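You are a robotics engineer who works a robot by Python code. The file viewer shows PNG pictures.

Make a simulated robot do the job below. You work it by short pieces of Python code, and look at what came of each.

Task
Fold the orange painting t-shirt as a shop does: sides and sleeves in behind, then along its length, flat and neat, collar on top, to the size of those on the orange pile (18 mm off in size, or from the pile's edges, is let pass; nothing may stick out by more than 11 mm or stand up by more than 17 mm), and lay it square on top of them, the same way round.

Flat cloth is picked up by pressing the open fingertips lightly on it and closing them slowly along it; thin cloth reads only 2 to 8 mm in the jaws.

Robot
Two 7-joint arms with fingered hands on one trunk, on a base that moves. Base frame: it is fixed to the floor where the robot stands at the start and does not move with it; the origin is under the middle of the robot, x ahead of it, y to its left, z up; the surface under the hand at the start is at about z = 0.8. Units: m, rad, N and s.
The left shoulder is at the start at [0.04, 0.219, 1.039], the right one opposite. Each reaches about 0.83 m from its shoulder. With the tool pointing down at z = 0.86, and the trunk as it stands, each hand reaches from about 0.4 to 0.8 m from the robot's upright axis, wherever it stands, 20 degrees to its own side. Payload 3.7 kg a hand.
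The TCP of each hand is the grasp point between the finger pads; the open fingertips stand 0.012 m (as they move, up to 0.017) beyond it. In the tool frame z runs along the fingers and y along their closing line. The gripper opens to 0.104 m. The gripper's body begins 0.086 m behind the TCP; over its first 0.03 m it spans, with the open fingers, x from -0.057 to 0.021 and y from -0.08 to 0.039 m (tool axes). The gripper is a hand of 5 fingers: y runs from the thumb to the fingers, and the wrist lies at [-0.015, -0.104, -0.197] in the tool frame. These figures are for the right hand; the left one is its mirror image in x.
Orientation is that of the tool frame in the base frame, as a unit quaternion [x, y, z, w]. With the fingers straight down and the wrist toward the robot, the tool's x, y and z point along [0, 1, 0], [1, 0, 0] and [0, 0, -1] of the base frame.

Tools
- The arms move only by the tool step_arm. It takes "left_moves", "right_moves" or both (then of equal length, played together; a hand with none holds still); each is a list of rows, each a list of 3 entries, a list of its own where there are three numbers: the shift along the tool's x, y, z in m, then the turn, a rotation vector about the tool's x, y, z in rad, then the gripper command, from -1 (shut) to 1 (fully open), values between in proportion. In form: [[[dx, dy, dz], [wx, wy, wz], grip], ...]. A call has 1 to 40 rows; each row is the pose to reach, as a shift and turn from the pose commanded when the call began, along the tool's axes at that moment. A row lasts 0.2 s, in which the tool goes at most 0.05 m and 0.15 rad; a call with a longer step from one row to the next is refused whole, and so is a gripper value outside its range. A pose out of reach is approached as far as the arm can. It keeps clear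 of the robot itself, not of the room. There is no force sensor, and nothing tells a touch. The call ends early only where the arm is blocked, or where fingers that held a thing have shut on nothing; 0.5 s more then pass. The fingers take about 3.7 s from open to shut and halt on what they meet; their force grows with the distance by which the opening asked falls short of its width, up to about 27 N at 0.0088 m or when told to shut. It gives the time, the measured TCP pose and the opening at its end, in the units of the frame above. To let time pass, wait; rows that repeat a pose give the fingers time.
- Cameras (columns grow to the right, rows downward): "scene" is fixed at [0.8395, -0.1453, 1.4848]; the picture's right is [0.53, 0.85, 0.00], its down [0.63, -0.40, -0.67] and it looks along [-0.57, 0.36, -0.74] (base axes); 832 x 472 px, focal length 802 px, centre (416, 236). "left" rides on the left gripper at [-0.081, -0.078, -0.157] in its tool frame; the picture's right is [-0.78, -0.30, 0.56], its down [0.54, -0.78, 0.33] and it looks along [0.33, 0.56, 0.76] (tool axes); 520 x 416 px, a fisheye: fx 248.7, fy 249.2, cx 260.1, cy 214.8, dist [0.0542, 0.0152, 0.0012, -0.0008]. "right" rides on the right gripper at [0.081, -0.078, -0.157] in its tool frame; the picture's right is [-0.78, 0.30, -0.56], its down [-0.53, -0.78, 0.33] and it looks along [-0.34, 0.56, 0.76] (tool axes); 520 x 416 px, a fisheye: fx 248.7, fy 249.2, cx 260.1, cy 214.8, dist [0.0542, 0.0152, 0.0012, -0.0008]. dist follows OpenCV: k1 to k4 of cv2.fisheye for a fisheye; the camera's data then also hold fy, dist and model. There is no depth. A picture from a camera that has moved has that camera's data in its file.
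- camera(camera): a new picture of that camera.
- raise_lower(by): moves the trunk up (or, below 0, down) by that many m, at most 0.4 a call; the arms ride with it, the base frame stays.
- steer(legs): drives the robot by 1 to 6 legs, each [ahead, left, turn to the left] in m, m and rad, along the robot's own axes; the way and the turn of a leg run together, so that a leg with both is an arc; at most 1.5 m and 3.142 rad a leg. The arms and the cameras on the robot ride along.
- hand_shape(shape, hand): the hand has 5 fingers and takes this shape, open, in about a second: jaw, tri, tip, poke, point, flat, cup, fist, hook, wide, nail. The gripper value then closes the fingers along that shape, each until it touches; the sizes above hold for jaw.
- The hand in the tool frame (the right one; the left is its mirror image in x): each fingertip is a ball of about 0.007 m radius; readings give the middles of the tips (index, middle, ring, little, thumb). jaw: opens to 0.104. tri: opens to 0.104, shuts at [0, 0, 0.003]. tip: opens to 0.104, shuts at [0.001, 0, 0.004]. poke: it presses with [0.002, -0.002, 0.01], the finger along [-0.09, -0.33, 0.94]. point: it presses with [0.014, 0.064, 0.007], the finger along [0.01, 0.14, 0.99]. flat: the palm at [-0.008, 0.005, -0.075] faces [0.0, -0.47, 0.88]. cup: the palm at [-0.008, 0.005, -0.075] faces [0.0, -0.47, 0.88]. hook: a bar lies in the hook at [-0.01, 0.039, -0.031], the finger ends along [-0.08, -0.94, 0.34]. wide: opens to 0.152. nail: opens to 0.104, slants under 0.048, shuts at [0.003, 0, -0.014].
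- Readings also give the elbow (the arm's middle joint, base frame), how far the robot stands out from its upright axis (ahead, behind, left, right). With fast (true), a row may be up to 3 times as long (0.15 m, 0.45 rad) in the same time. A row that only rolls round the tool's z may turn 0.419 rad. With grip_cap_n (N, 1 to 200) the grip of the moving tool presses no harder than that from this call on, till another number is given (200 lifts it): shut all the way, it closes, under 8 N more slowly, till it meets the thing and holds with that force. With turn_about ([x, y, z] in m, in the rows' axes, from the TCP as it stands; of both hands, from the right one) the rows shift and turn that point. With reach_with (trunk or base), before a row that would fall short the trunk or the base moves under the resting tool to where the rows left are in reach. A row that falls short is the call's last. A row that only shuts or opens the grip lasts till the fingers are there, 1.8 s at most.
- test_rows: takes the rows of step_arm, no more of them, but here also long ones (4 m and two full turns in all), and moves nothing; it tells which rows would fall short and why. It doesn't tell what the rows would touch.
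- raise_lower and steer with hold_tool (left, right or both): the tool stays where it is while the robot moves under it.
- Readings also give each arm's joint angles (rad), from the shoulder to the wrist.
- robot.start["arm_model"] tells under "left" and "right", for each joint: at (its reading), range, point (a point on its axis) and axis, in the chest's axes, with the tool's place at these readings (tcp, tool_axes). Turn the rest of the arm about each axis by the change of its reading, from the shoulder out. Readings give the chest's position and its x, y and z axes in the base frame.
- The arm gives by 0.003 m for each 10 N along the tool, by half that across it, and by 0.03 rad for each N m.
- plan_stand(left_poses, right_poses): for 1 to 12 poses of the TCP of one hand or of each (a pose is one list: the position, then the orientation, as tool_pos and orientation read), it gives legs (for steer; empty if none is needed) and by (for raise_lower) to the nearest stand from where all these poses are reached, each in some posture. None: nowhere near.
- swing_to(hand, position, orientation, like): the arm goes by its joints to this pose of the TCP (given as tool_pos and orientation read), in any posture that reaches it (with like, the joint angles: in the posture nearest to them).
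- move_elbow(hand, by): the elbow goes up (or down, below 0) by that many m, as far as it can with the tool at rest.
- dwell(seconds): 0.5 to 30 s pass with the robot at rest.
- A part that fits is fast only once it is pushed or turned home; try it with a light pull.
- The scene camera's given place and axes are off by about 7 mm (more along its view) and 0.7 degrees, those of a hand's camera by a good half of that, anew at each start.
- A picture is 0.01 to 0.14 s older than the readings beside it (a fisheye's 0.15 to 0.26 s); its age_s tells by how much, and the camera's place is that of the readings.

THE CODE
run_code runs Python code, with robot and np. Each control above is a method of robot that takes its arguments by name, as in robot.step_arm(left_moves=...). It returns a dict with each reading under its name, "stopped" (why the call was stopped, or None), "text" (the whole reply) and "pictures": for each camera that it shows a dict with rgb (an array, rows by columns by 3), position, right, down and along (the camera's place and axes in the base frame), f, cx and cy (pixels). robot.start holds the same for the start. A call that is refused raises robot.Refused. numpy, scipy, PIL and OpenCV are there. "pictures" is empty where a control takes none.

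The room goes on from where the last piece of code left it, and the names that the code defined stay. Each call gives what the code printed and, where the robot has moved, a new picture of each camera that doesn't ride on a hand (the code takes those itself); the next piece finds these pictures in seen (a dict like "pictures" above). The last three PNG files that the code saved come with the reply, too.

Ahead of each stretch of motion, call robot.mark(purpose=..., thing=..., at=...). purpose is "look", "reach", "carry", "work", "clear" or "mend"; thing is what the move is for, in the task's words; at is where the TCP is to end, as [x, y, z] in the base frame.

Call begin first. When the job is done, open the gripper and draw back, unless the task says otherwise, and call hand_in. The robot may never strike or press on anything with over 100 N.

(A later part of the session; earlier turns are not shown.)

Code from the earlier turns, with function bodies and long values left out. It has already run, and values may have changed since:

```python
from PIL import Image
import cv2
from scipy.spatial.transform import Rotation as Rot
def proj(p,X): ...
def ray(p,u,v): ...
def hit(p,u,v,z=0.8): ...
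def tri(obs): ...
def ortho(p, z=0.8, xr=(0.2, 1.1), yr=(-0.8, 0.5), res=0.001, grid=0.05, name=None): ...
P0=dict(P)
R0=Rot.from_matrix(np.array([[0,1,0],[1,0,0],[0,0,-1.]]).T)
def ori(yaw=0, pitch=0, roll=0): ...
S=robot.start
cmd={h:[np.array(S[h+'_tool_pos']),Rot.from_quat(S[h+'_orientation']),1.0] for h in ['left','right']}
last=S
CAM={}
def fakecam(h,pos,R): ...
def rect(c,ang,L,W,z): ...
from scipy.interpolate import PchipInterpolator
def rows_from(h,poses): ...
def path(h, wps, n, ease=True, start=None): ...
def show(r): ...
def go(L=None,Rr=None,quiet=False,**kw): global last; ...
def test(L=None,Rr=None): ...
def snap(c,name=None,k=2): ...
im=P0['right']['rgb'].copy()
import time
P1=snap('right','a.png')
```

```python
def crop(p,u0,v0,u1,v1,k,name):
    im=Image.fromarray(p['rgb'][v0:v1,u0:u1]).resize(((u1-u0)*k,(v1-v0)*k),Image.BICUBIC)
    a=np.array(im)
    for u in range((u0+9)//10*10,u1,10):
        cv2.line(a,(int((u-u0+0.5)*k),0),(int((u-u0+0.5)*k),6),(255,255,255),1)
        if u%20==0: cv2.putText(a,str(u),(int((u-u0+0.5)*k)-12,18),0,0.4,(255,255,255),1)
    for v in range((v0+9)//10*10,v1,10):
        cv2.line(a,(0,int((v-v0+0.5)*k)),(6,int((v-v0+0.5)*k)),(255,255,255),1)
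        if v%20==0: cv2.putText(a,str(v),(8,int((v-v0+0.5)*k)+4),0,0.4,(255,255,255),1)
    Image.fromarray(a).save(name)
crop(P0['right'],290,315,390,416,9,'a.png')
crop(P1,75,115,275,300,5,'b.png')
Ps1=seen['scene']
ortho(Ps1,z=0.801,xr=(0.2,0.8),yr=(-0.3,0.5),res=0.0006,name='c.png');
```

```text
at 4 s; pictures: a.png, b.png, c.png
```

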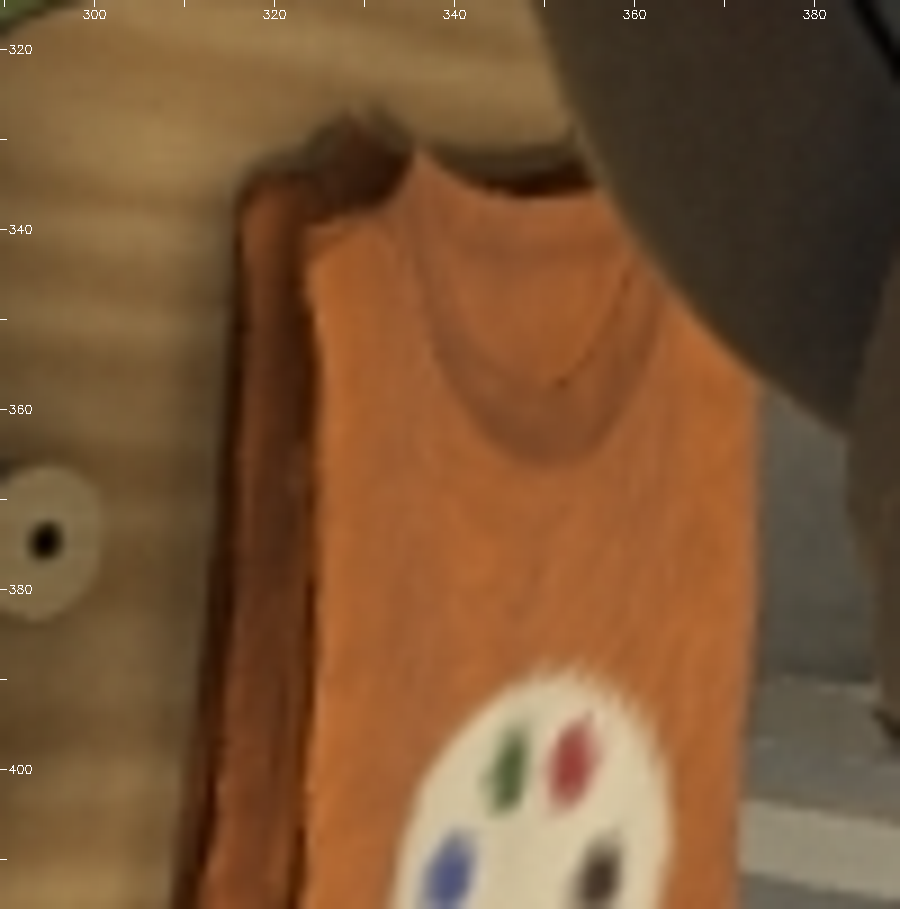

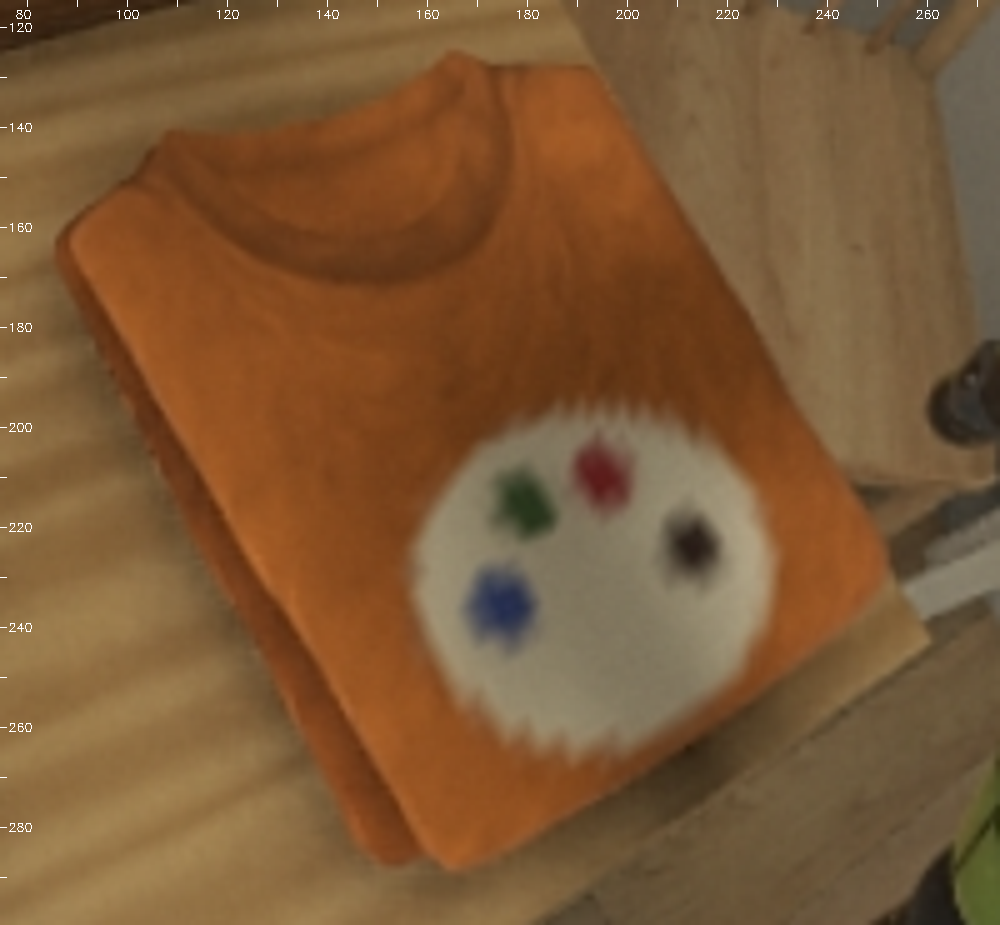

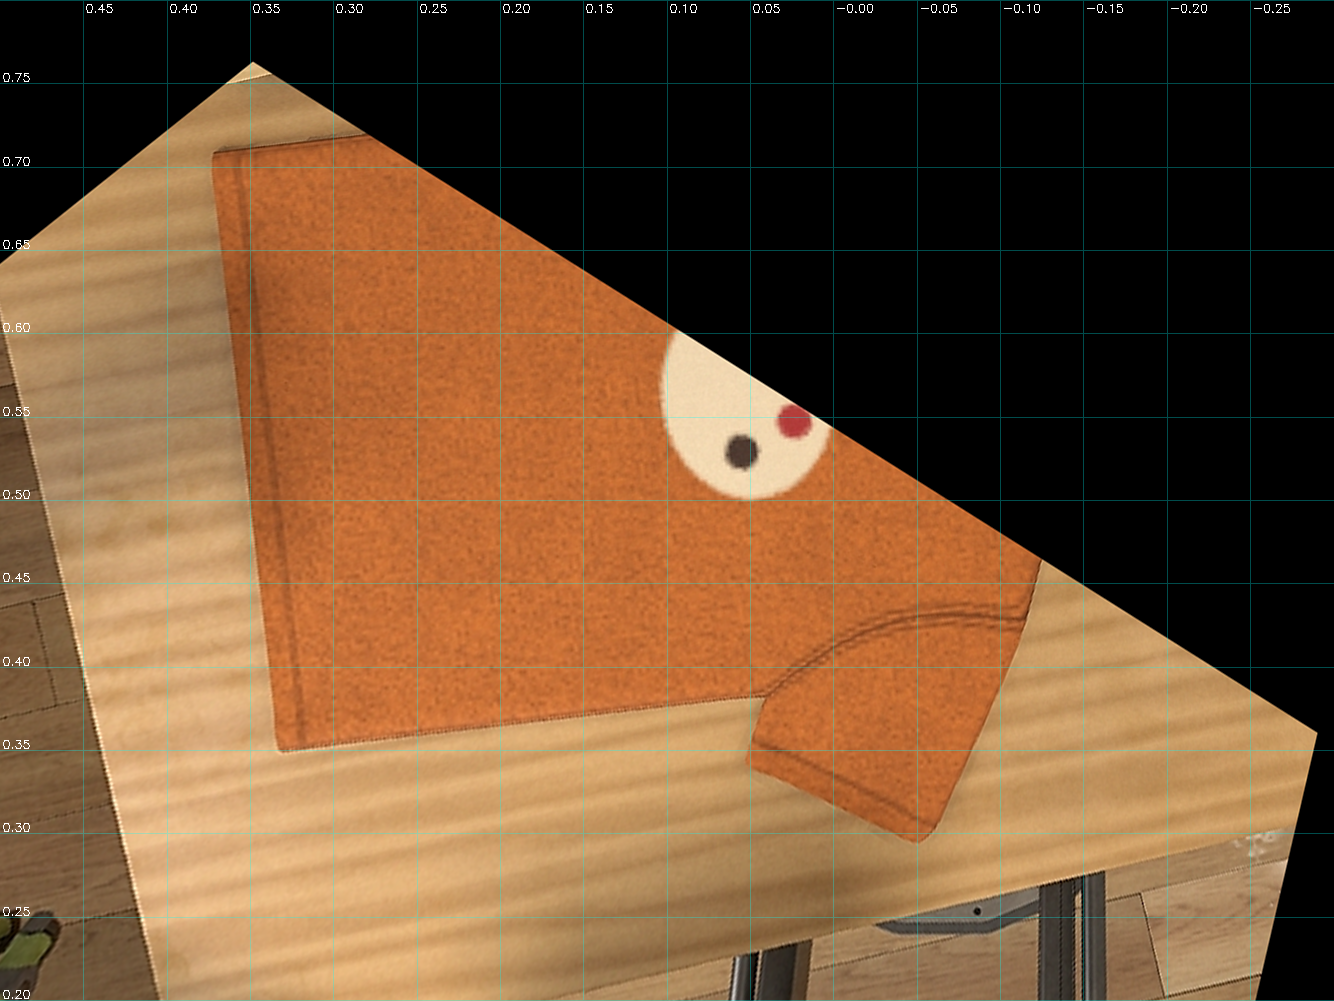

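```python
A=P0['right']
pairs={'blue':((339.5,411.7),(175,235.8)),'green':((346,400),(179.4,215.3)),'red':((353,399.3),(195,209.7)),'black':((356,411.8),(213,224)),'collarL':((336,331),(108,140.5)),'cornerL':((323.5,342),(88.5,162)),'lowL':((316,337),(85.5,164))}
for k,(a,b) in pairs.items():
    X,e=tri([(A,*a),(P1,*b)]); print(k,X.round(4),np.round(e,4))
# reel tops
print(tri([(A,294.5,374.7),(P1,101/2-.25,445/2-.25)]))
for z in (0.83,0.84,0.85):
    C=np.array([hit(P1,*q,z) for q in [(88,162),(194,128),(253,228),(163,290)]])
    print(z,C.round(3),np.linalg.norm(C-np.roll(C,1,0),axis=1).round(4))
    d=[hit(P1,*pairs[k][1],z) for k in ('blue','black')]; print('blue-black',np.linalg.norm(d[0]-d[1]))
for c,q in (('left',((779.5,278.5),(820,331))),('right',((182,419),(124,490)))):
    d=[hit(P0[c],a/2-.25,b/2-.25,0.802) for a,b in q]; print(c,np.linalg.norm(d[0]-d[1]))
```

```text
blue [ 0.4552 -0.5398  0.8249] [0.0065 0.0065]
green [ 0.4839 -0.5563  0.8241] [0.0074 0.0074]
red [ 0.4881 -0.5854  0.8225] [0.0074 0.0074]
black [ 0.4592 -0.6091  0.8214] [0.0067 0.0067]
collarL [ 0.627  -0.4727  0.8245] [0.0077 0.0077]
cornerL [ 0.5923 -0.4383  0.8253] [0.0073 0.0073]
lowL [ 0.602  -0.4345  0.8038] [0.0074 0.0074]
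(array([ 0.5101873 , -0.37392445,  0.83164913]), [np.float64(0.006762718647925737), np.float64(0.006762718647925782)])
0.83 [[ 0.598 -0.439  0.83 ]
 [ 0.65  -0.633  0.83 ]
 [ 0.44  -0.68   0.83 ]
 [ 0.392 -0.498  0.83 ]] [0.2141 0.2001 0.2151 0.188 ]
blue-black 0.06719326127809984
0.84 [[ 0.592 -0.439  0.84 ]
 [ 0.642 -0.627  0.84 ]
 [ 0.438 -0.672  0.84 ]
 [ 0.392 -0.496  0.84 ]] [0.208  0.1944 0.209  0.1826]
blue-black 0.06526186543797063
0.85 [[ 0.586 -0.438  0.85 ]
 [ 0.635 -0.62   0.85 ]
 [ 0.437 -0.665  0.85 ]
 [ 0.392 -0.494  0.85 ]] [0.2018 0.1886 0.2028 0.1772]
blue-black 0.06333046959784132
left 0.0707109432522678
right 0.07069085419023638
at 4 s; pictures: none, as the robot has not moved
```

```python
crop(P0['left'],230,55,520,350,4,'a.png')
crop(P0['right'],0,40,310,416,3,'b.png')
crop(Ps1,190,180,832,472,2,'c.png')
```

```text
at 4 s; pictures: a.png, b.png, c.png
```

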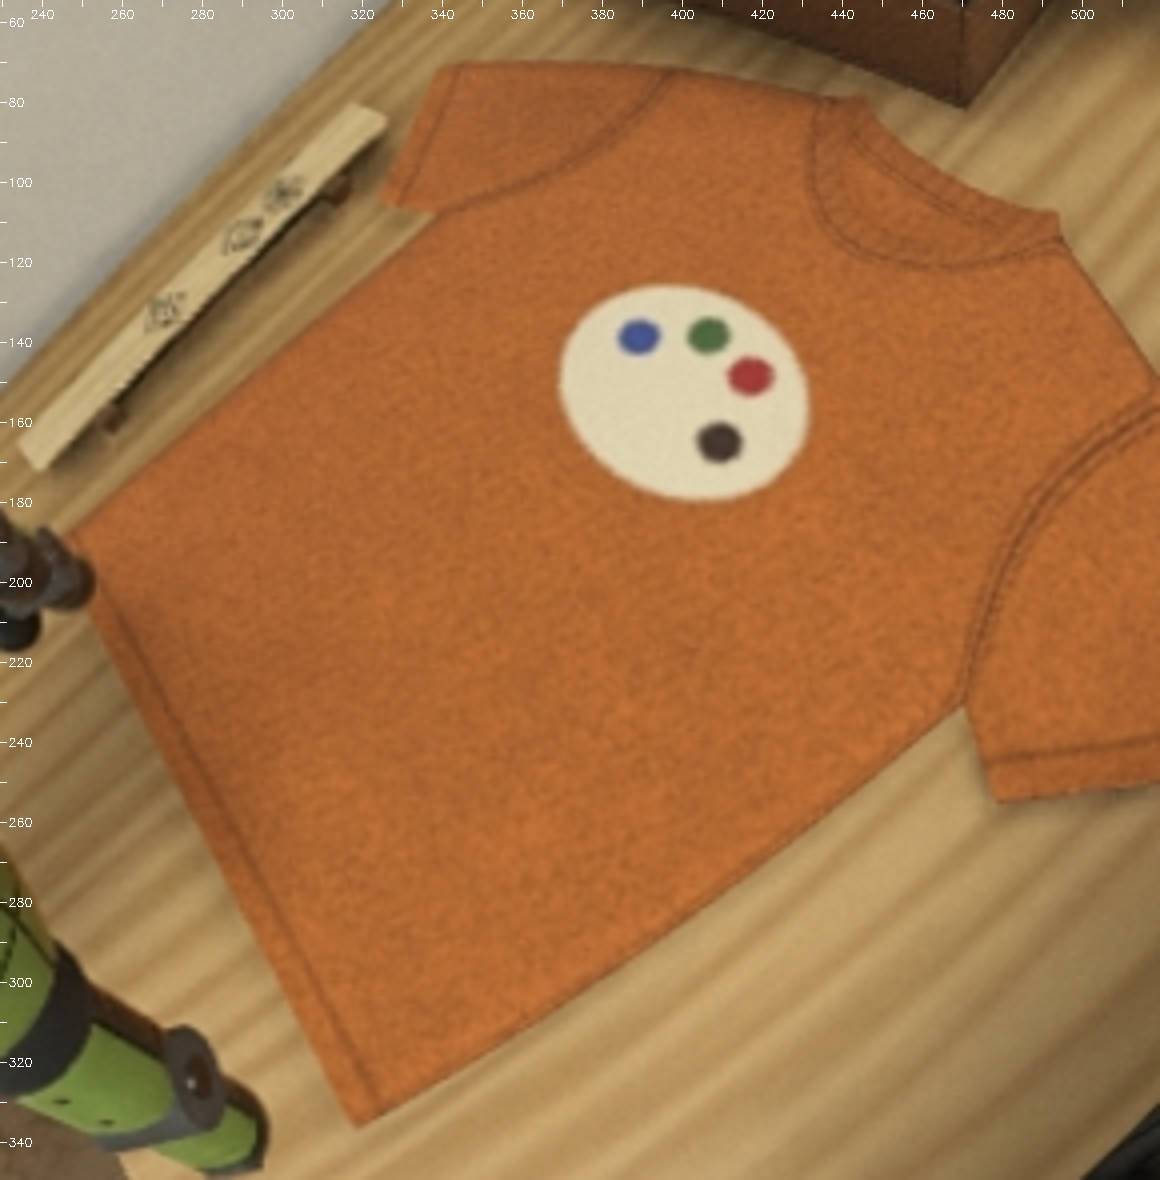

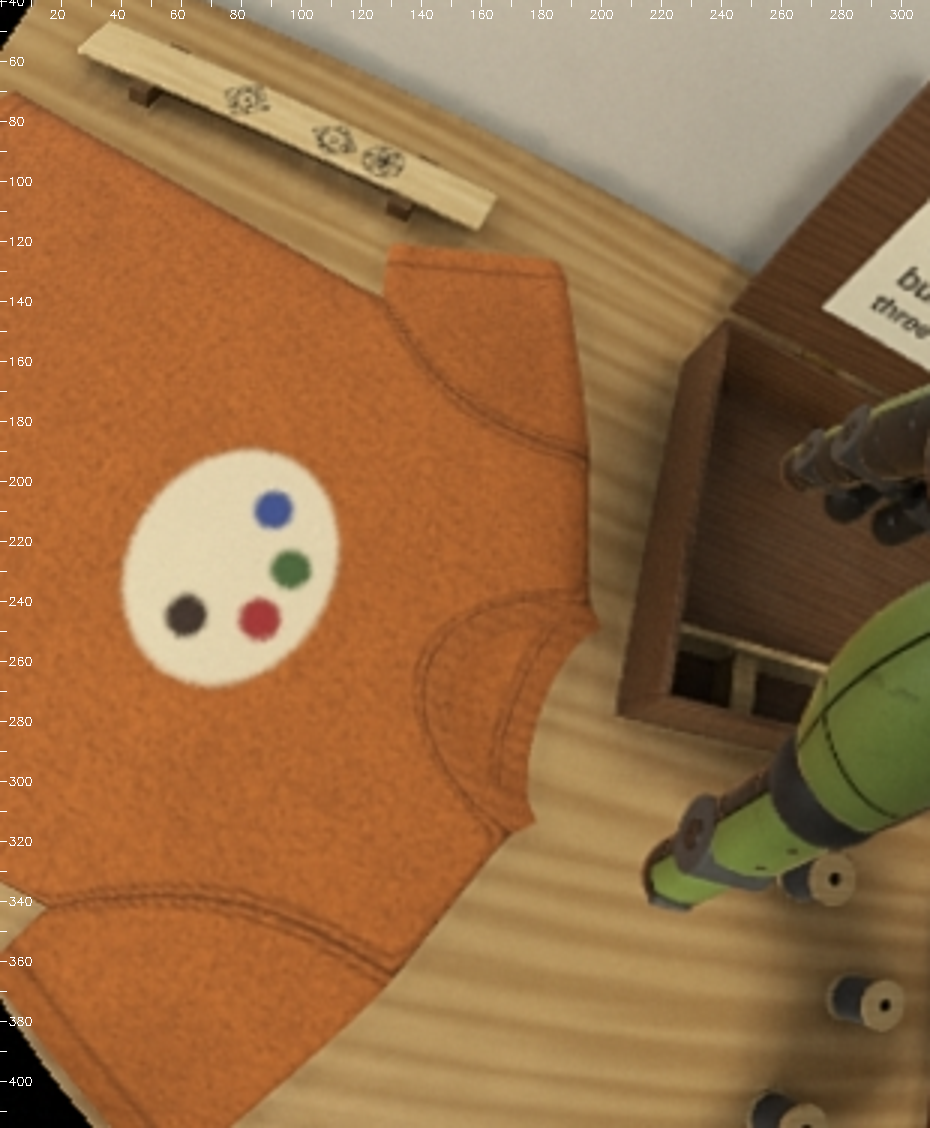

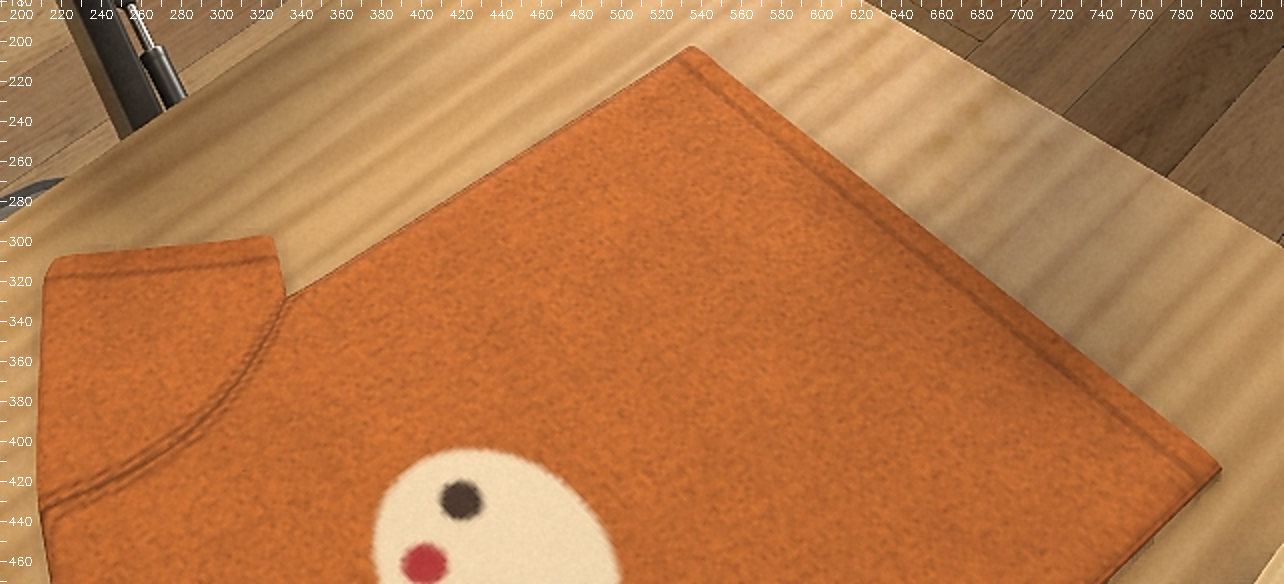

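```python
from scipy.optimize import least_squares
def cv_(u0,v0,k): return lambda a,b:(u0+(a+.5)/k-.5,v0+(b+.5)/k-.5)
fl=cv_(230,55,4); fr=cv_(0,40,3); fs=cv_(190,180,2)
pics={'L0':('left',P0['left']),'R0':('right',P0['right']),'R1':('right',P1),'S':('scene',Ps1)}
OB={ # name: (on cloth plane?, {pic:uv})
'blue':(1,{'L0':fl(639,337),'R0':fr(273.5,509.5)}),
'green':(1,{'L0':fl(709,335),'R0':fr(291,569)}),
'red':(1,{'L0':fl(751,376),'R0':fr(260,619.5),'S':fs(424,564)}),
'black':(1,{'L0':fl(719.5,442),'R0':fr(186,615),'S':fs(461,499.5)}),
'hemN':(1,{'L0':fl(358,1129),'S':fs(692,44)}),
'hemF':(1,{'L0':fl(60,538),'S':fs(1222,468)}),
'pitN':(1,{'L0':fl(964,704),'R0':fr(48,906),'S':fs(286,298)}),
'slvNlo':(1,{'L0':fl(998,804),'S':fs(273,236)}),
'slvNhi':(1,{'S':fs(48,258)}),
'shN':(1,{'R0':fr(398,972),'S':fs(40,511)}),
'pitF':(1,{'L0':fl(435,213),'R0':fr(385,299)}),
'slvFlo':(1,{'L0':fl(379,201),'R0':fr(391,244)}),
'slvFhi':(1,{'L0':fl(443,63),'R0':fr(563,261)}),
'shF':(1,{'L0':fl(676,68),'R0':fr(589,459)}),
'colF':(1,{'L0':fl(866,97),'R0':fr(599,628)}),
'colN':(1,{'L0':fl(1058,212),'R0':fr(536,824)}),
'box':(0,{'L0':fl(966,107),'R0':fr(617,714)}),
'busk1':(0,{'L0':fl(387,122),'R0':fr(478,230)}),
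'busk2':(0,{'L0':fl(40,472),'R0':fr(78,48)}),
'reel':(0,{'R0':(294.5,374.7),'R1':(50.2,222.2)}),
}
for k,(a,b) in pairs.items(): OB['p_'+k]=(0,{'R0':a,'R1':b})
def adj(p,d):
    q=dict(p); B=np.array([p['right'],p['down'],p['along']]).T
    U,_,Vt=np.linalg.svd(B); B=U@Vt
    B2=B@Rot.from_rotvec(d[3:6]).as_matrix()
    q['position']=p['position']+B@d[:3]; q['right'],q['down'],q['along']=B2.T
    return q
def bundle(zprior=(0.802,0.01)):
    names=list(OB); pk=list(pics); cams=['left','right','scene']
    X0=[]
    for n in names:
        f,o=OB[n]
        X0.append(hit(pics[list(o)[0]][1],*list(o.values())[0],0.802) if f else tri([(pics[k][1],*uv) for k,uv in o.items()])[0])
    x0=np.r_[np.zeros(18+6*len(pk)),0.802,np.ravel(X0)]
    def unpack(x):
        M={c:x[6*i:6*i+6] for i,c in enumerate(cams)}; E={k:x[18+6*i:24+6*i] for i,k in enumerate(pk)}
        z=x[18+6*len(pk)]; X=dict(zip(names,x[19+6*len(pk):].reshape(-1,3)))
        return M,E,z,X
    def res(x):
        M,E,z,X=unpack(x); r=[]
        C={k:adj(pics[k][1],M[pics[k][0]]+E[k]) for k in pk}
        for n in names:
            f,o=OB[n]
            for k,uv in o.items(): r+=list((proj(C[k],X[n])-uv)/(1.0 if k=='S' else 0.6))
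            if f: r.append((X[n][2]-z)/0.0007)
        for c in cams:
            s=1 if c=='scene' else 0.55
            r+=list(M[c]/(s*np.array([.004,.004,.007,.007,.007,.007])))
        for k in pk:
            r+=list(E[k]/(np.array([.002]*3+[.004]*3)*(0.01 if pics[k][0]=='scene' else 1)))
        r.append((z-zprior[0])/zprior[1])
        return np.array(r)
    s=least_squares(res,x0,x_scale=0.01); M,E,z,X=unpack(s.x)
    print('cost',s.cost,'n',len(s.fun),'z',z)
    for c in M: print(c,M[c].round(4))
    for c in E: print(c,E[c].round(4))
    return M,E,z,X
M,E,zc,X=bundle()
for n in X: print(n,X[n].round(4))
```

```text
cost 15.94561373697028 n 171 z 0.8068065937885095
left [-0.0002 -0.0008  0.0031 -0.0011  0.0003 -0.0018]
right [ 0.0019  0.0032  0.0008 -0.0025  0.0032 -0.0059]
scene [ 0.0043 -0.0007 -0.0038  0.0041  0.0025  0.0023]
L0 [-0.0001 -0.0007  0.0008 -0.0012  0.0003 -0.0019]
R0 [ 0.002   0.      0.0001  0.0003  0.0039 -0.0036]
R1 [-0.0004  0.0026  0.0002 -0.0031 -0.0004 -0.0029]
S [ 0. -0. -0.  0.  0.  0.]
blue [0.6013 0.0561 0.8069]
green [0.5804 0.0304 0.8069]
red [0.5503 0.0289 0.8069]
black [0.5319 0.0608 0.8069]
hemN [0.3519 0.3384 0.8068]
hemF [0.713  0.3753 0.8071]
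pitN [0.3836 0.047  0.8063]
slvNlo [0.3451 0.0591 0.8068]
slvNhi [ 0.2949 -0.0481  0.8068]
shN [ 0.4319 -0.1097  0.807 ]
pitF [0.747  0.0872 0.8067]
slvFlo [0.7825 0.1084 0.8069]
slvFhi [0.8555 0.0152 0.8068]
shF [ 0.7348 -0.0743  0.8067]
colF [ 0.6437 -0.1285  0.8068]
colN [ 0.5293 -0.1429  0.8067]
box [ 0.6044 -0.1598  0.8063]
busk1 [0.8255 0.0716 0.8169]
busk2 [0.756  0.366  0.8217]
reel [ 0.5042 -0.3776  0.838 ]
p_blue [ 0.4501 -0.5389  0.8354]
p_green [ 0.4786 -0.5555  0.8339]
p_red [ 0.4827 -0.5838  0.8326]
p_black [ 0.4543 -0.6059  0.833 ]
p_collarL [ 0.6201 -0.4746  0.8298]
p_cornerL [ 0.5855 -0.4407  0.831 ]
p_lowL [ 0.5949 -0.437   0.8097]
at 4 s; pictures: none, as the robot has not moved
```

```python
def cal(p,c): return adj(p,M[c])
def ortho_rot(p,c,ang,z,hw=0.16,hl=0.18,res=0.0004,grid=0.02,name='a.png'):
    a=np.radians(ang); u=np.array([np.cos(a),np.sin(a),0]); v=np.array([-u[1],u[0],0])
    us=np.arange(hl,-hl,-res); vs=np.arange(hw,-hw,-res); V,U=np.meshgrid(vs,us)
    Xw=np.array([c[0],c[1],z])+U[...,None]*u+V[...,None]*v
    uv=proj(p,Xw).astype(np.float32); im=cv2.remap(p['rgb'],uv[...,0],uv[...,1],cv2.INTER_CUBIC); raw=im.copy(); ov=im.copy()
    for x in np.arange(-np.floor(hl/grid)*grid,hl,grid):
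        r=int(round((hl-x)/res)); cv2.line(ov,(0,r),(im.shape[1],r),(0,255,255),1)
    for y in np.arange(-np.floor(hw/grid)*grid,hw,grid):
        cc=int(round((hw-y)/res)); cv2.line(ov,(cc,0),(cc,im.shape[0]),(0,255,255),1)
    im=cv2.addWeighted(im,0.75,ov,0.25,0)
    for x in np.arange(-np.floor(hl/grid)*grid,hl,grid):
        cv2.putText(im,f'{x*1000:.0f}',(2,int(round((hl-x)/res))-2),0,0.4,(255,255,255),1)
    for y in np.arange(-np.floor(hw/grid)*grid,hw,grid):
        cv2.putText(im,f'{y*1000:.0f}',(int(round((hw-y)/res))+2,12),0,0.4,(255,255,255),1)
    if name: Image.fromarray(im).save(name)
    return raw
P1c=adj(P1,M['right']+E['R1'])
ortho_rot(P1c,(0.515,-0.562),14,0.829,name='a.png')
H0=(X['hemN']+X['hemF'])/2; ax=((X['colN']+X['colF'])/2-H0); ax[2]=0; ax/=np.linalg.norm(ax); tx=np.array([-ax[1],ax[0],0])
print(H0,ax,tx,np.degrees(np.arctan2(tx[1],tx[0])))
for n in list(X)[:16]: print(n,round((X[n]-H0)@ax,4),round((X[n]-H0)@tx,4))
Sc=cal(Ps1,'scene')
print('table',[hit(Sc,*q,0.804).round(3) for q in [(480,97),(0,418),(831,304)]],hit(P1c,260.5,242.5,0.804),hit(P1c,20,402,0.804),hit(P1c,126,6,0.804))
L0c=adj(P0['left'],M['left']+E['L0']); R0c=adj(P0['right'],M['right']+E['R0'])
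ortho(R0c,z=0.805,xr=(0.25,1.0),yr=(-0.7,0.5),name='b.png');
```

```text
[0.53242885 0.35682858 0.80696189] [ 0.10909144 -0.99403172  0.        ] [0.99403172 0.10909144 0.        ] 6.26294346935497
blue 0.3065 0.0357
green 0.3297 0.0121
red 0.3279 -0.0181
black 0.2942 -0.0328
hemN -0.0014 -0.1815
hemF 0.0014 0.1815
pitN 0.2917 -0.1817
slvNlo 0.2755 -0.2187
slvNhi 0.3766 -0.2803
shN 0.4527 -0.1509
pitF 0.2915 0.1839
slvFlo 0.2742 0.2215
slvFhi 0.3748 0.2839
shF 0.4507 0.1542
colF 0.4945 0.0577
colN 0.4964 -0.0577
table [array([0.15 , 0.402, 0.804]), array([ 0.305, -0.271,  0.804]), array([0.641, 0.512, 0.804])] [ 0.40389125 -0.70400854  0.804     ] [ 0.30394215 -0.27031914  0.804     ] [ 1.06960733 -0.55413682  0.804     ]
at 4 s; pictures: a.png, b.png
```

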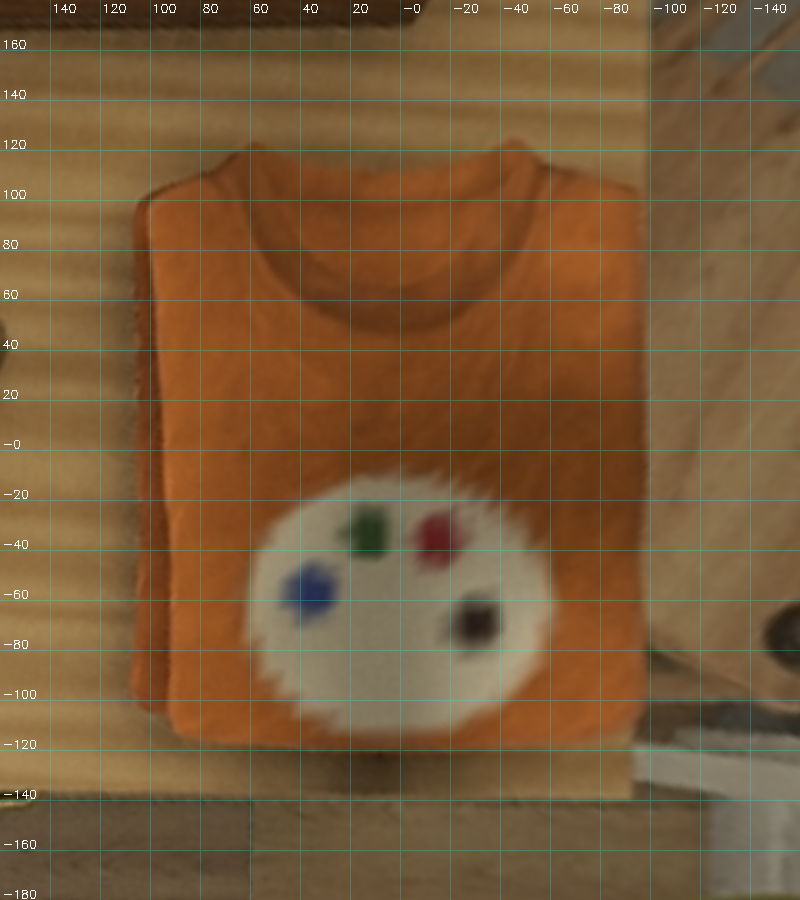

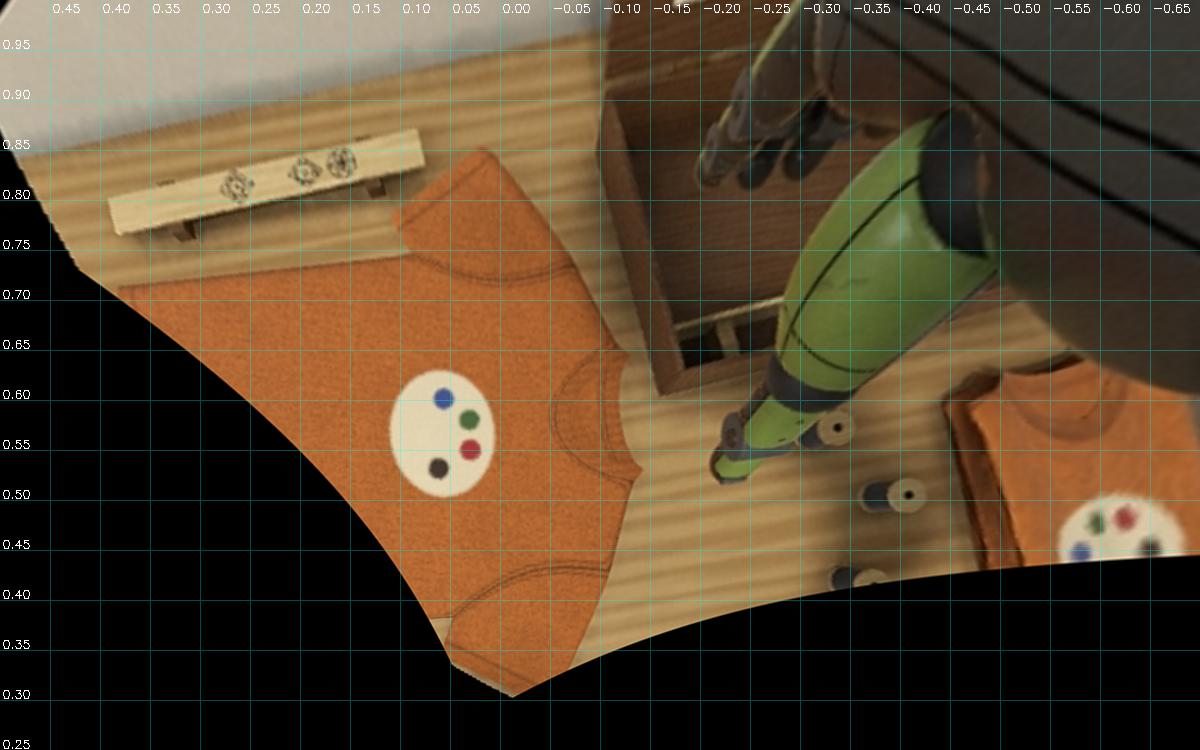

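```python
ZC=0.806
def sh(s,t,z=ZC): 
    p=H0+s*ax+t*tx; return np.array([p[0],p[1],z])
def G(w): return 2*w/0.104-1
gL=sh(0.018,0.098,0.815); gR=sh(0.447,0.098,0.815); print(gL,gR)
def T(Lw,Rw):
    r=robot.test_rows(left_moves=rows_from('left',Lw),right_moves=rows_from('right',Rw)); print(r['text']); print('--'); return r
up=np.array([0,0,1.])
r=T([(gL+0.06*up,ori(6),0),(gL,ori(6),0),((0.72,0.37,1.21),ori(0,35),-1),((0.39,0.37,0.825),ori(0,25),-1)],
  [(gR+0.12*up,ori(6),0),(gR,ori(6),0),((0.74,-0.06,1.21),ori(0,35),-1),((0.39,-0.06,0.825),ori(0,25),-1)])
print(r.keys())
r=T([(gL+0.06*up,ori(6),0),(gL,ori(6),0),((0.72,0.37,1.21),ori(0,35),-1),((0.35,0.37,0.825),ori(0,0),-1)],
  [(gR+0.12*up,ori(6),0),(gR,ori(6),0),((0.74,-0.06,1.21),ori(0,35),-1),((0.35,-0.06,0.825),ori(0,0),-1)])
r=T([(gL+0.06*up,ori(6),0),(gL,ori(6),0),((0.76,0.37,1.21),ori(0,45),-1),((0.37,0.37,0.825),ori(0,40),-1)],
  [(gR+0.12*up,ori(6),0),(gR,ori(6),0),((0.78,-0.06,1.21),ori(0,45),-1),((0.37,-0.06,0.825),ori(0,40),-1)])
```

```text
[0.63180761 0.34962697 0.815     ] [ 0.67860783 -0.07681264  0.815     ]
every row is in reach
left fingertips at the last pose, as now bent (base frame): [[0.443, 0.363, 0.848], [0.444, 0.38, 0.848], [0.444, 0.397, 0.852], [0.433, 0.412, 0.868], [0.337, 0.369, 0.799]]
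right fingertips at the last pose, as now bent (base frame): [[0.443, -0.055, 0.848], [0.444, -0.072, 0.847], [0.443, -0.089, 0.851], [0.433, -0.104, 0.867], [0.337, -0.061, 0.799]]
--
dict_keys(['stopped', 'text', 'every row is in reach', 'left fingertips at the last pose, as now bent (base frame)', 'right fingertips at the last pose, as now bent (base frame)', 'pictures'])
every row is in reach
left fingertips at the last pose, as now bent (base frame): [[0.407, 0.363, 0.823], [0.408, 0.38, 0.822], [0.409, 0.397, 0.826], [0.406, 0.412, 0.845], [0.29, 0.369, 0.824]]
right fingertips at the last pose, as now bent (base frame): [[0.407, -0.055, 0.823], [0.408, -0.072, 0.822], [0.408, -0.089, 0.826], [0.406, -0.104, 0.845], [0.29, -0.06, 0.824]]
--
every row is in reach
left fingertips at the last pose, as now bent (base frame): [[0.416, 0.363, 0.861], [0.417, 0.38, 0.861], [0.415, 0.397, 0.865], [0.401, 0.412, 0.877], [0.325, 0.369, 0.787]]
right fingertips at the last pose, as now bent (base frame): [[0.416, -0.055, 0.861], [0.417, -0.072, 0.861], [0.414, -0.089, 0.864], [0.401, -0.104, 0.877], [0.325, -0.061, 0.786]]
--
at 4 s; pictures: scene
```

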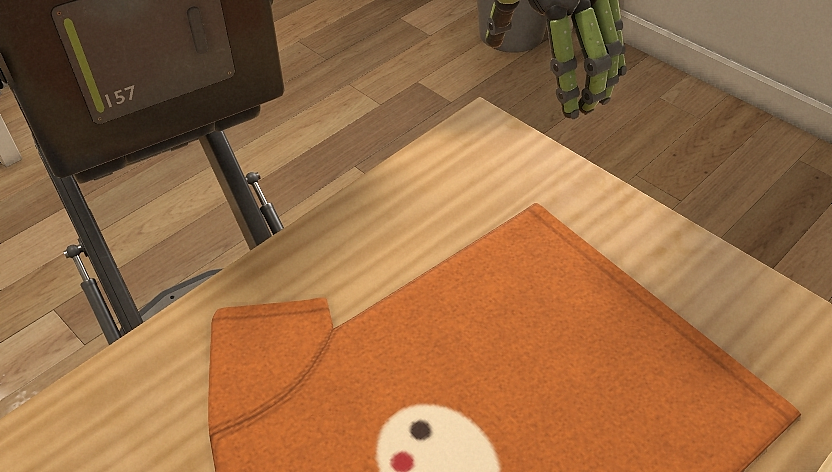

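```python
gL=sh(0.020,0.098,0.865); gR=sh(0.440,0.098,0.885)
W0=0.052
robot.mark(purpose='reach',thing='the orange painting t-shirt',at=[float(a) for a in gR])
n=17
Lp=path('left',[((0.59,0.335,0.95),ori(5),G(W0)),(gL,ori(6),G(W0))],n)
Rp=path('right',[((0.56,-0.20,1.01),ori(-10),G(W0)),((0.66,-0.075,0.95),ori(9),G(W0)),(gR,ori(11),G(W0))],n)
print(max(np.linalg.norm(Rp[i+1][0]-Rp[i][0]) for i in range(n-1)))
r=go(Lp,Rp)
time.sleep(0.4)
print(r['left_fingertips'],r['right_fingertips'])
L2=snap('left','a.png'); R2=snap('right','b.png')
```

```text
0.04866178668393114
left [0.6314 0.3469 0.8668] err [-0.0006 -0.0007  0.0018] [-0.004 -0.002  0.006] w 0.0515 elbow [0.2501, 0.458, 1.0481]
right [ 0.6773 -0.0708  0.887 ] err [-0.0005 -0.0009  0.002 ] [-0.002  0.001 -0.001] w 0.0521 elbow [0.3499, -0.289, 1.0338]
t 8.5 stopped None chest [0.0029, 0.0013, 1.0424]
[[-0.0066, 0.0326, 0.0042], [0.011, 0.0327, 0.0043], [0.0275, 0.0333, -0.0001], [0.0414, 0.0362, -0.0121], [0.0001, -0.0332, 0.003]] [[0.0061, 0.0332, 0.0038], [-0.0112, 0.0326, 0.0038], [-0.0268, 0.0337, -0.0003], [-0.0437, 0.0349, -0.0121], [0.0002, -0.034, 0.0043]]
at 9 s; pictures: scene, a.png, b.png
```

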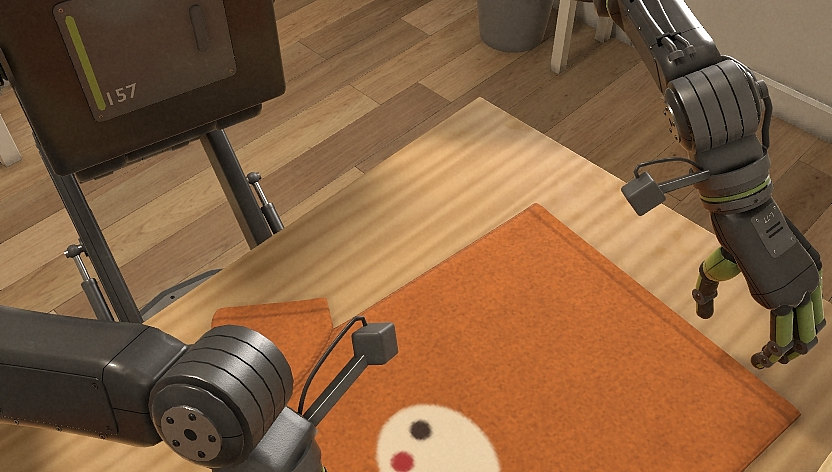

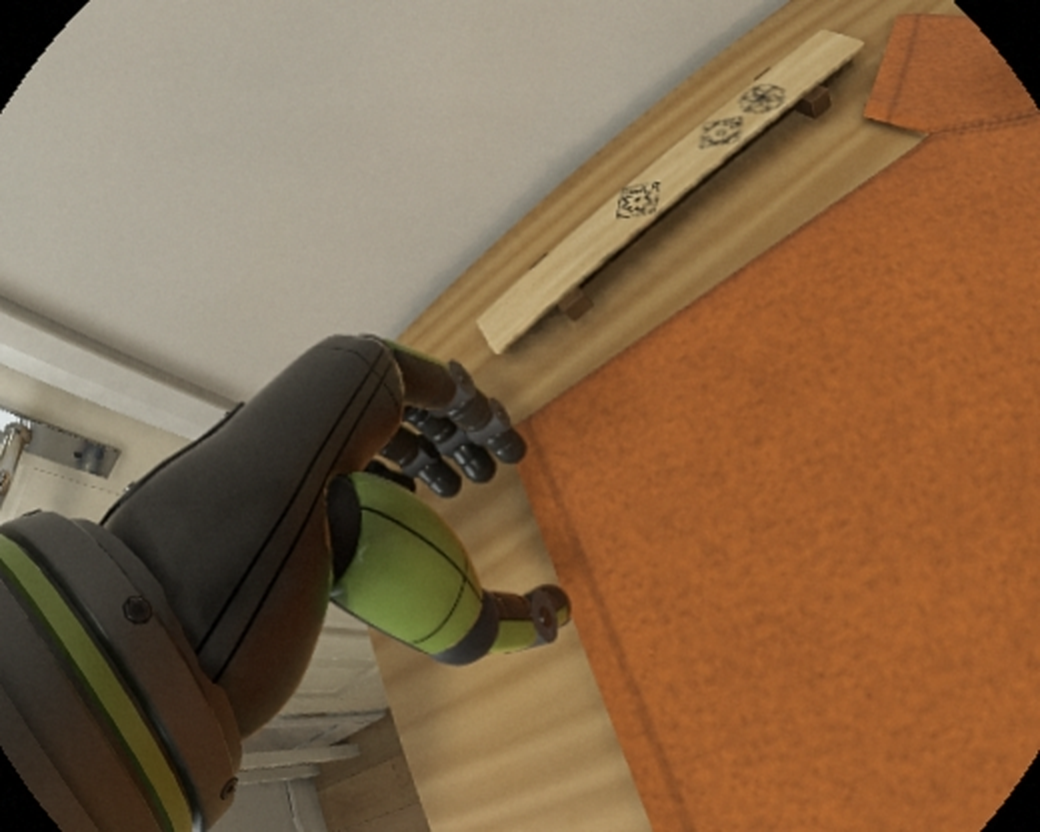

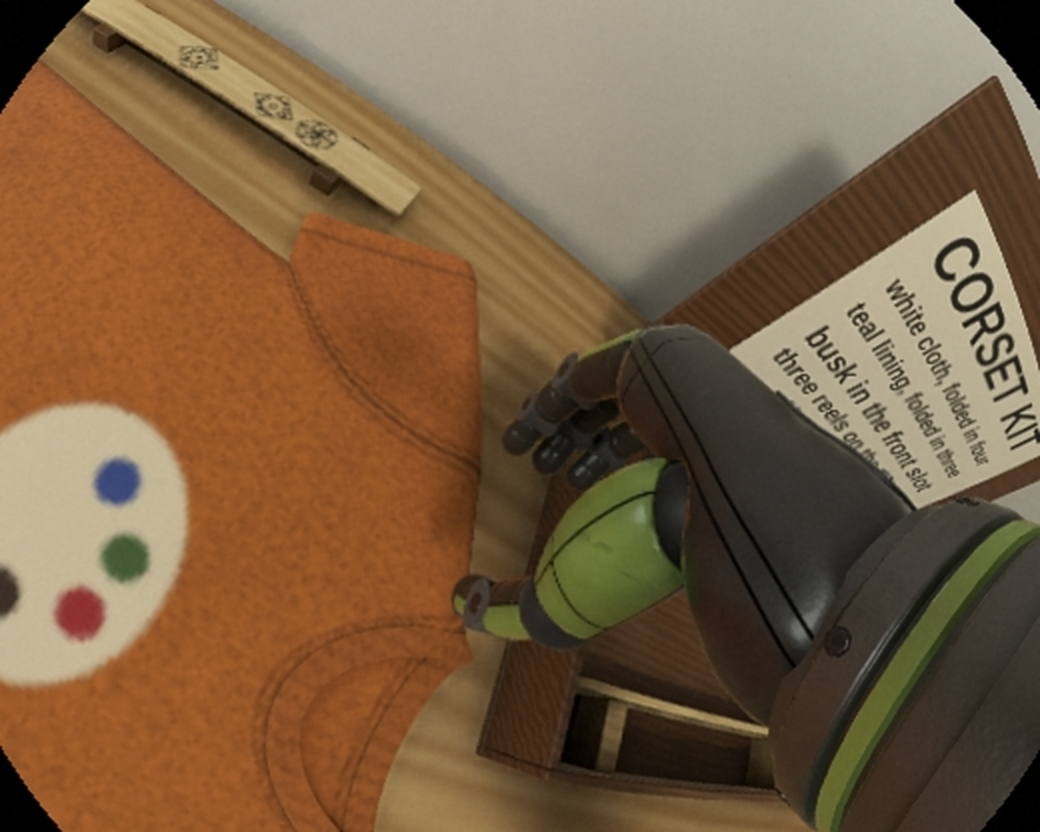

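```python
f2=cv_(0,0,2)
rd2=r; Ps2=seen['scene']
pics['L2']=('left',L2); pics['R2']=('right',R2)
OB['blue'][1]['R2']=f2(117,481); OB['green'][1]['R2']=f2(125.5,557); OB['red'][1]['R2']=f2(80,613)
OB['pitF'][1]['R2']=f2(290,262); OB['slvFlo'][1]['R2']=f2(306,213); OB['slvFhi'][1]['R2']=f2(473,263); OB['shF'][1]['R2']=f2(481,472); OB['colF'][1]['R2']=f2(473,660)
OB['box'][1]['R2']=f2(477,753); OB['busk1'][1]['R2']=f2(399,215)
OB['pitF'][1]['L2']=f2(929,134); OB['slvFlo'][1]['L2']=f2(864,116); OB['slvFhi'][1]['L2']=f2(897,14); OB['busk1'][1]['L2']=f2(864,42); OB['busk2'][1]['L2']=f2(498,353)
OB['boxtop']=(0,{'R2':f2(549,778),'L0':f2(944,113),'R0':f2(444,549)})
def tipsW(r,h): return np.array(r[h+'_tool_pos'])+Rot.from_quat(r[h+'_orientation']).apply(np.array(r[h+'_fingertips']))
for h,p in (('left',L2),('right',R2)):
    print(h,(proj(p,tipsW(rd2,h))*2+.5).round(0).tolist(),(proj(cal(p,h),tipsW(rd2,h))*2+.5).round(0).tolist())
print(proj(Sc,tipsW(rd2,'left')).round(0))
M,E,zc,X=bundle()
for n in X: print(n,X[n].round(4))
crop(L2,195,190,300,330,7,'a.png'); crop(R2,220,190,325,330,7,'b.png'); crop(Ps2,680,270,832,400,6,'c.png')
```

```text
left [[519.0, 447.0], [487.0, 468.0], [453.0, 483.0], [411.0, 486.0], [556.0, 600.0]] [[519.0, 448.0], [487.0, 470.0], [452.0, 485.0], [409.0, 488.0], [557.0, 605.0]]
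right [[525.0, 447.0], [555.0, 469.0], [588.0, 482.0], [634.0, 492.0], [483.0, 603.0]] [[519.0, 438.0], [549.0, 461.0], [582.0, 474.0], [628.0, 484.0], [474.0, 594.0]]
[[757. 361.]
 [768. 351.]
 [781. 340.]
 [797. 327.]
 [704. 311.]]
cost 30.243324335918224 n 219 z 0.8065323874955214
left [ 0.     -0.      0.0036 -0.0008  0.0002 -0.0004]
right [ 0.0026  0.0028  0.0008 -0.0039  0.0033 -0.0079]
scene [ 0.0042 -0.0008 -0.0031  0.0041  0.0024  0.0037]
L0 [ 0.0004 -0.0007  0.0008  0.0001  0.0004 -0.0016]
R0 [ 0.0011 -0.0002  0.0002 -0.0007  0.0033 -0.0034]
R1 [-0.0003  0.0025  0.0001 -0.0029 -0.0004 -0.0028]
S [ 0. -0. -0.  0.  0.  0.]
L2 [-0.0004  0.0007  0.0002 -0.0009 -0.0003  0.0011]
R2 [ 0.0014 -0.     -0.0001 -0.0007  0.0006 -0.0023]
blue [0.6004 0.0559 0.8066]
green [0.5797 0.0302 0.8066]
red [0.5495 0.0289 0.8066]
black [0.5313 0.0607 0.8066]
hemN [0.3518 0.3383 0.8066]
hemF [0.7127 0.3745 0.8069]
pitN [0.3829 0.0471 0.8059]
slvNlo [0.3444 0.0594 0.8065]
slvNhi [ 0.2941 -0.0479  0.8065]
shN [ 0.4311 -0.1097  0.8068]
pitF [0.7466 0.0875 0.8059]
slvFlo [0.7799 0.1079 0.8074]
slvFhi [0.8539 0.0155 0.8064]
shF [ 0.7336 -0.0755  0.8065]
colF [ 0.6435 -0.1295  0.8064]
colN [ 0.5284 -0.143   0.8064]
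box [ 0.604  -0.1603  0.8046]
busk1 [0.822  0.0701 0.8205]
busk2 [0.754  0.3641 0.8223]
reel [ 0.5037 -0.3781  0.838 ]
p_blue [ 0.4497 -0.5394  0.8359]
p_green [ 0.4781 -0.556   0.8343]
p_red [ 0.4823 -0.5842  0.8331]
p_black [ 0.4538 -0.6064  0.8336]
p_collarL [ 0.6197 -0.4751  0.8296]
p_cornerL [ 0.5851 -0.4411  0.8309]
p_lowL [ 0.5945 -0.4374  0.8096]
boxtop [ 0.6051 -0.1622  0.8636]
at 9 s; pictures: a.png, b.png, c.png
```

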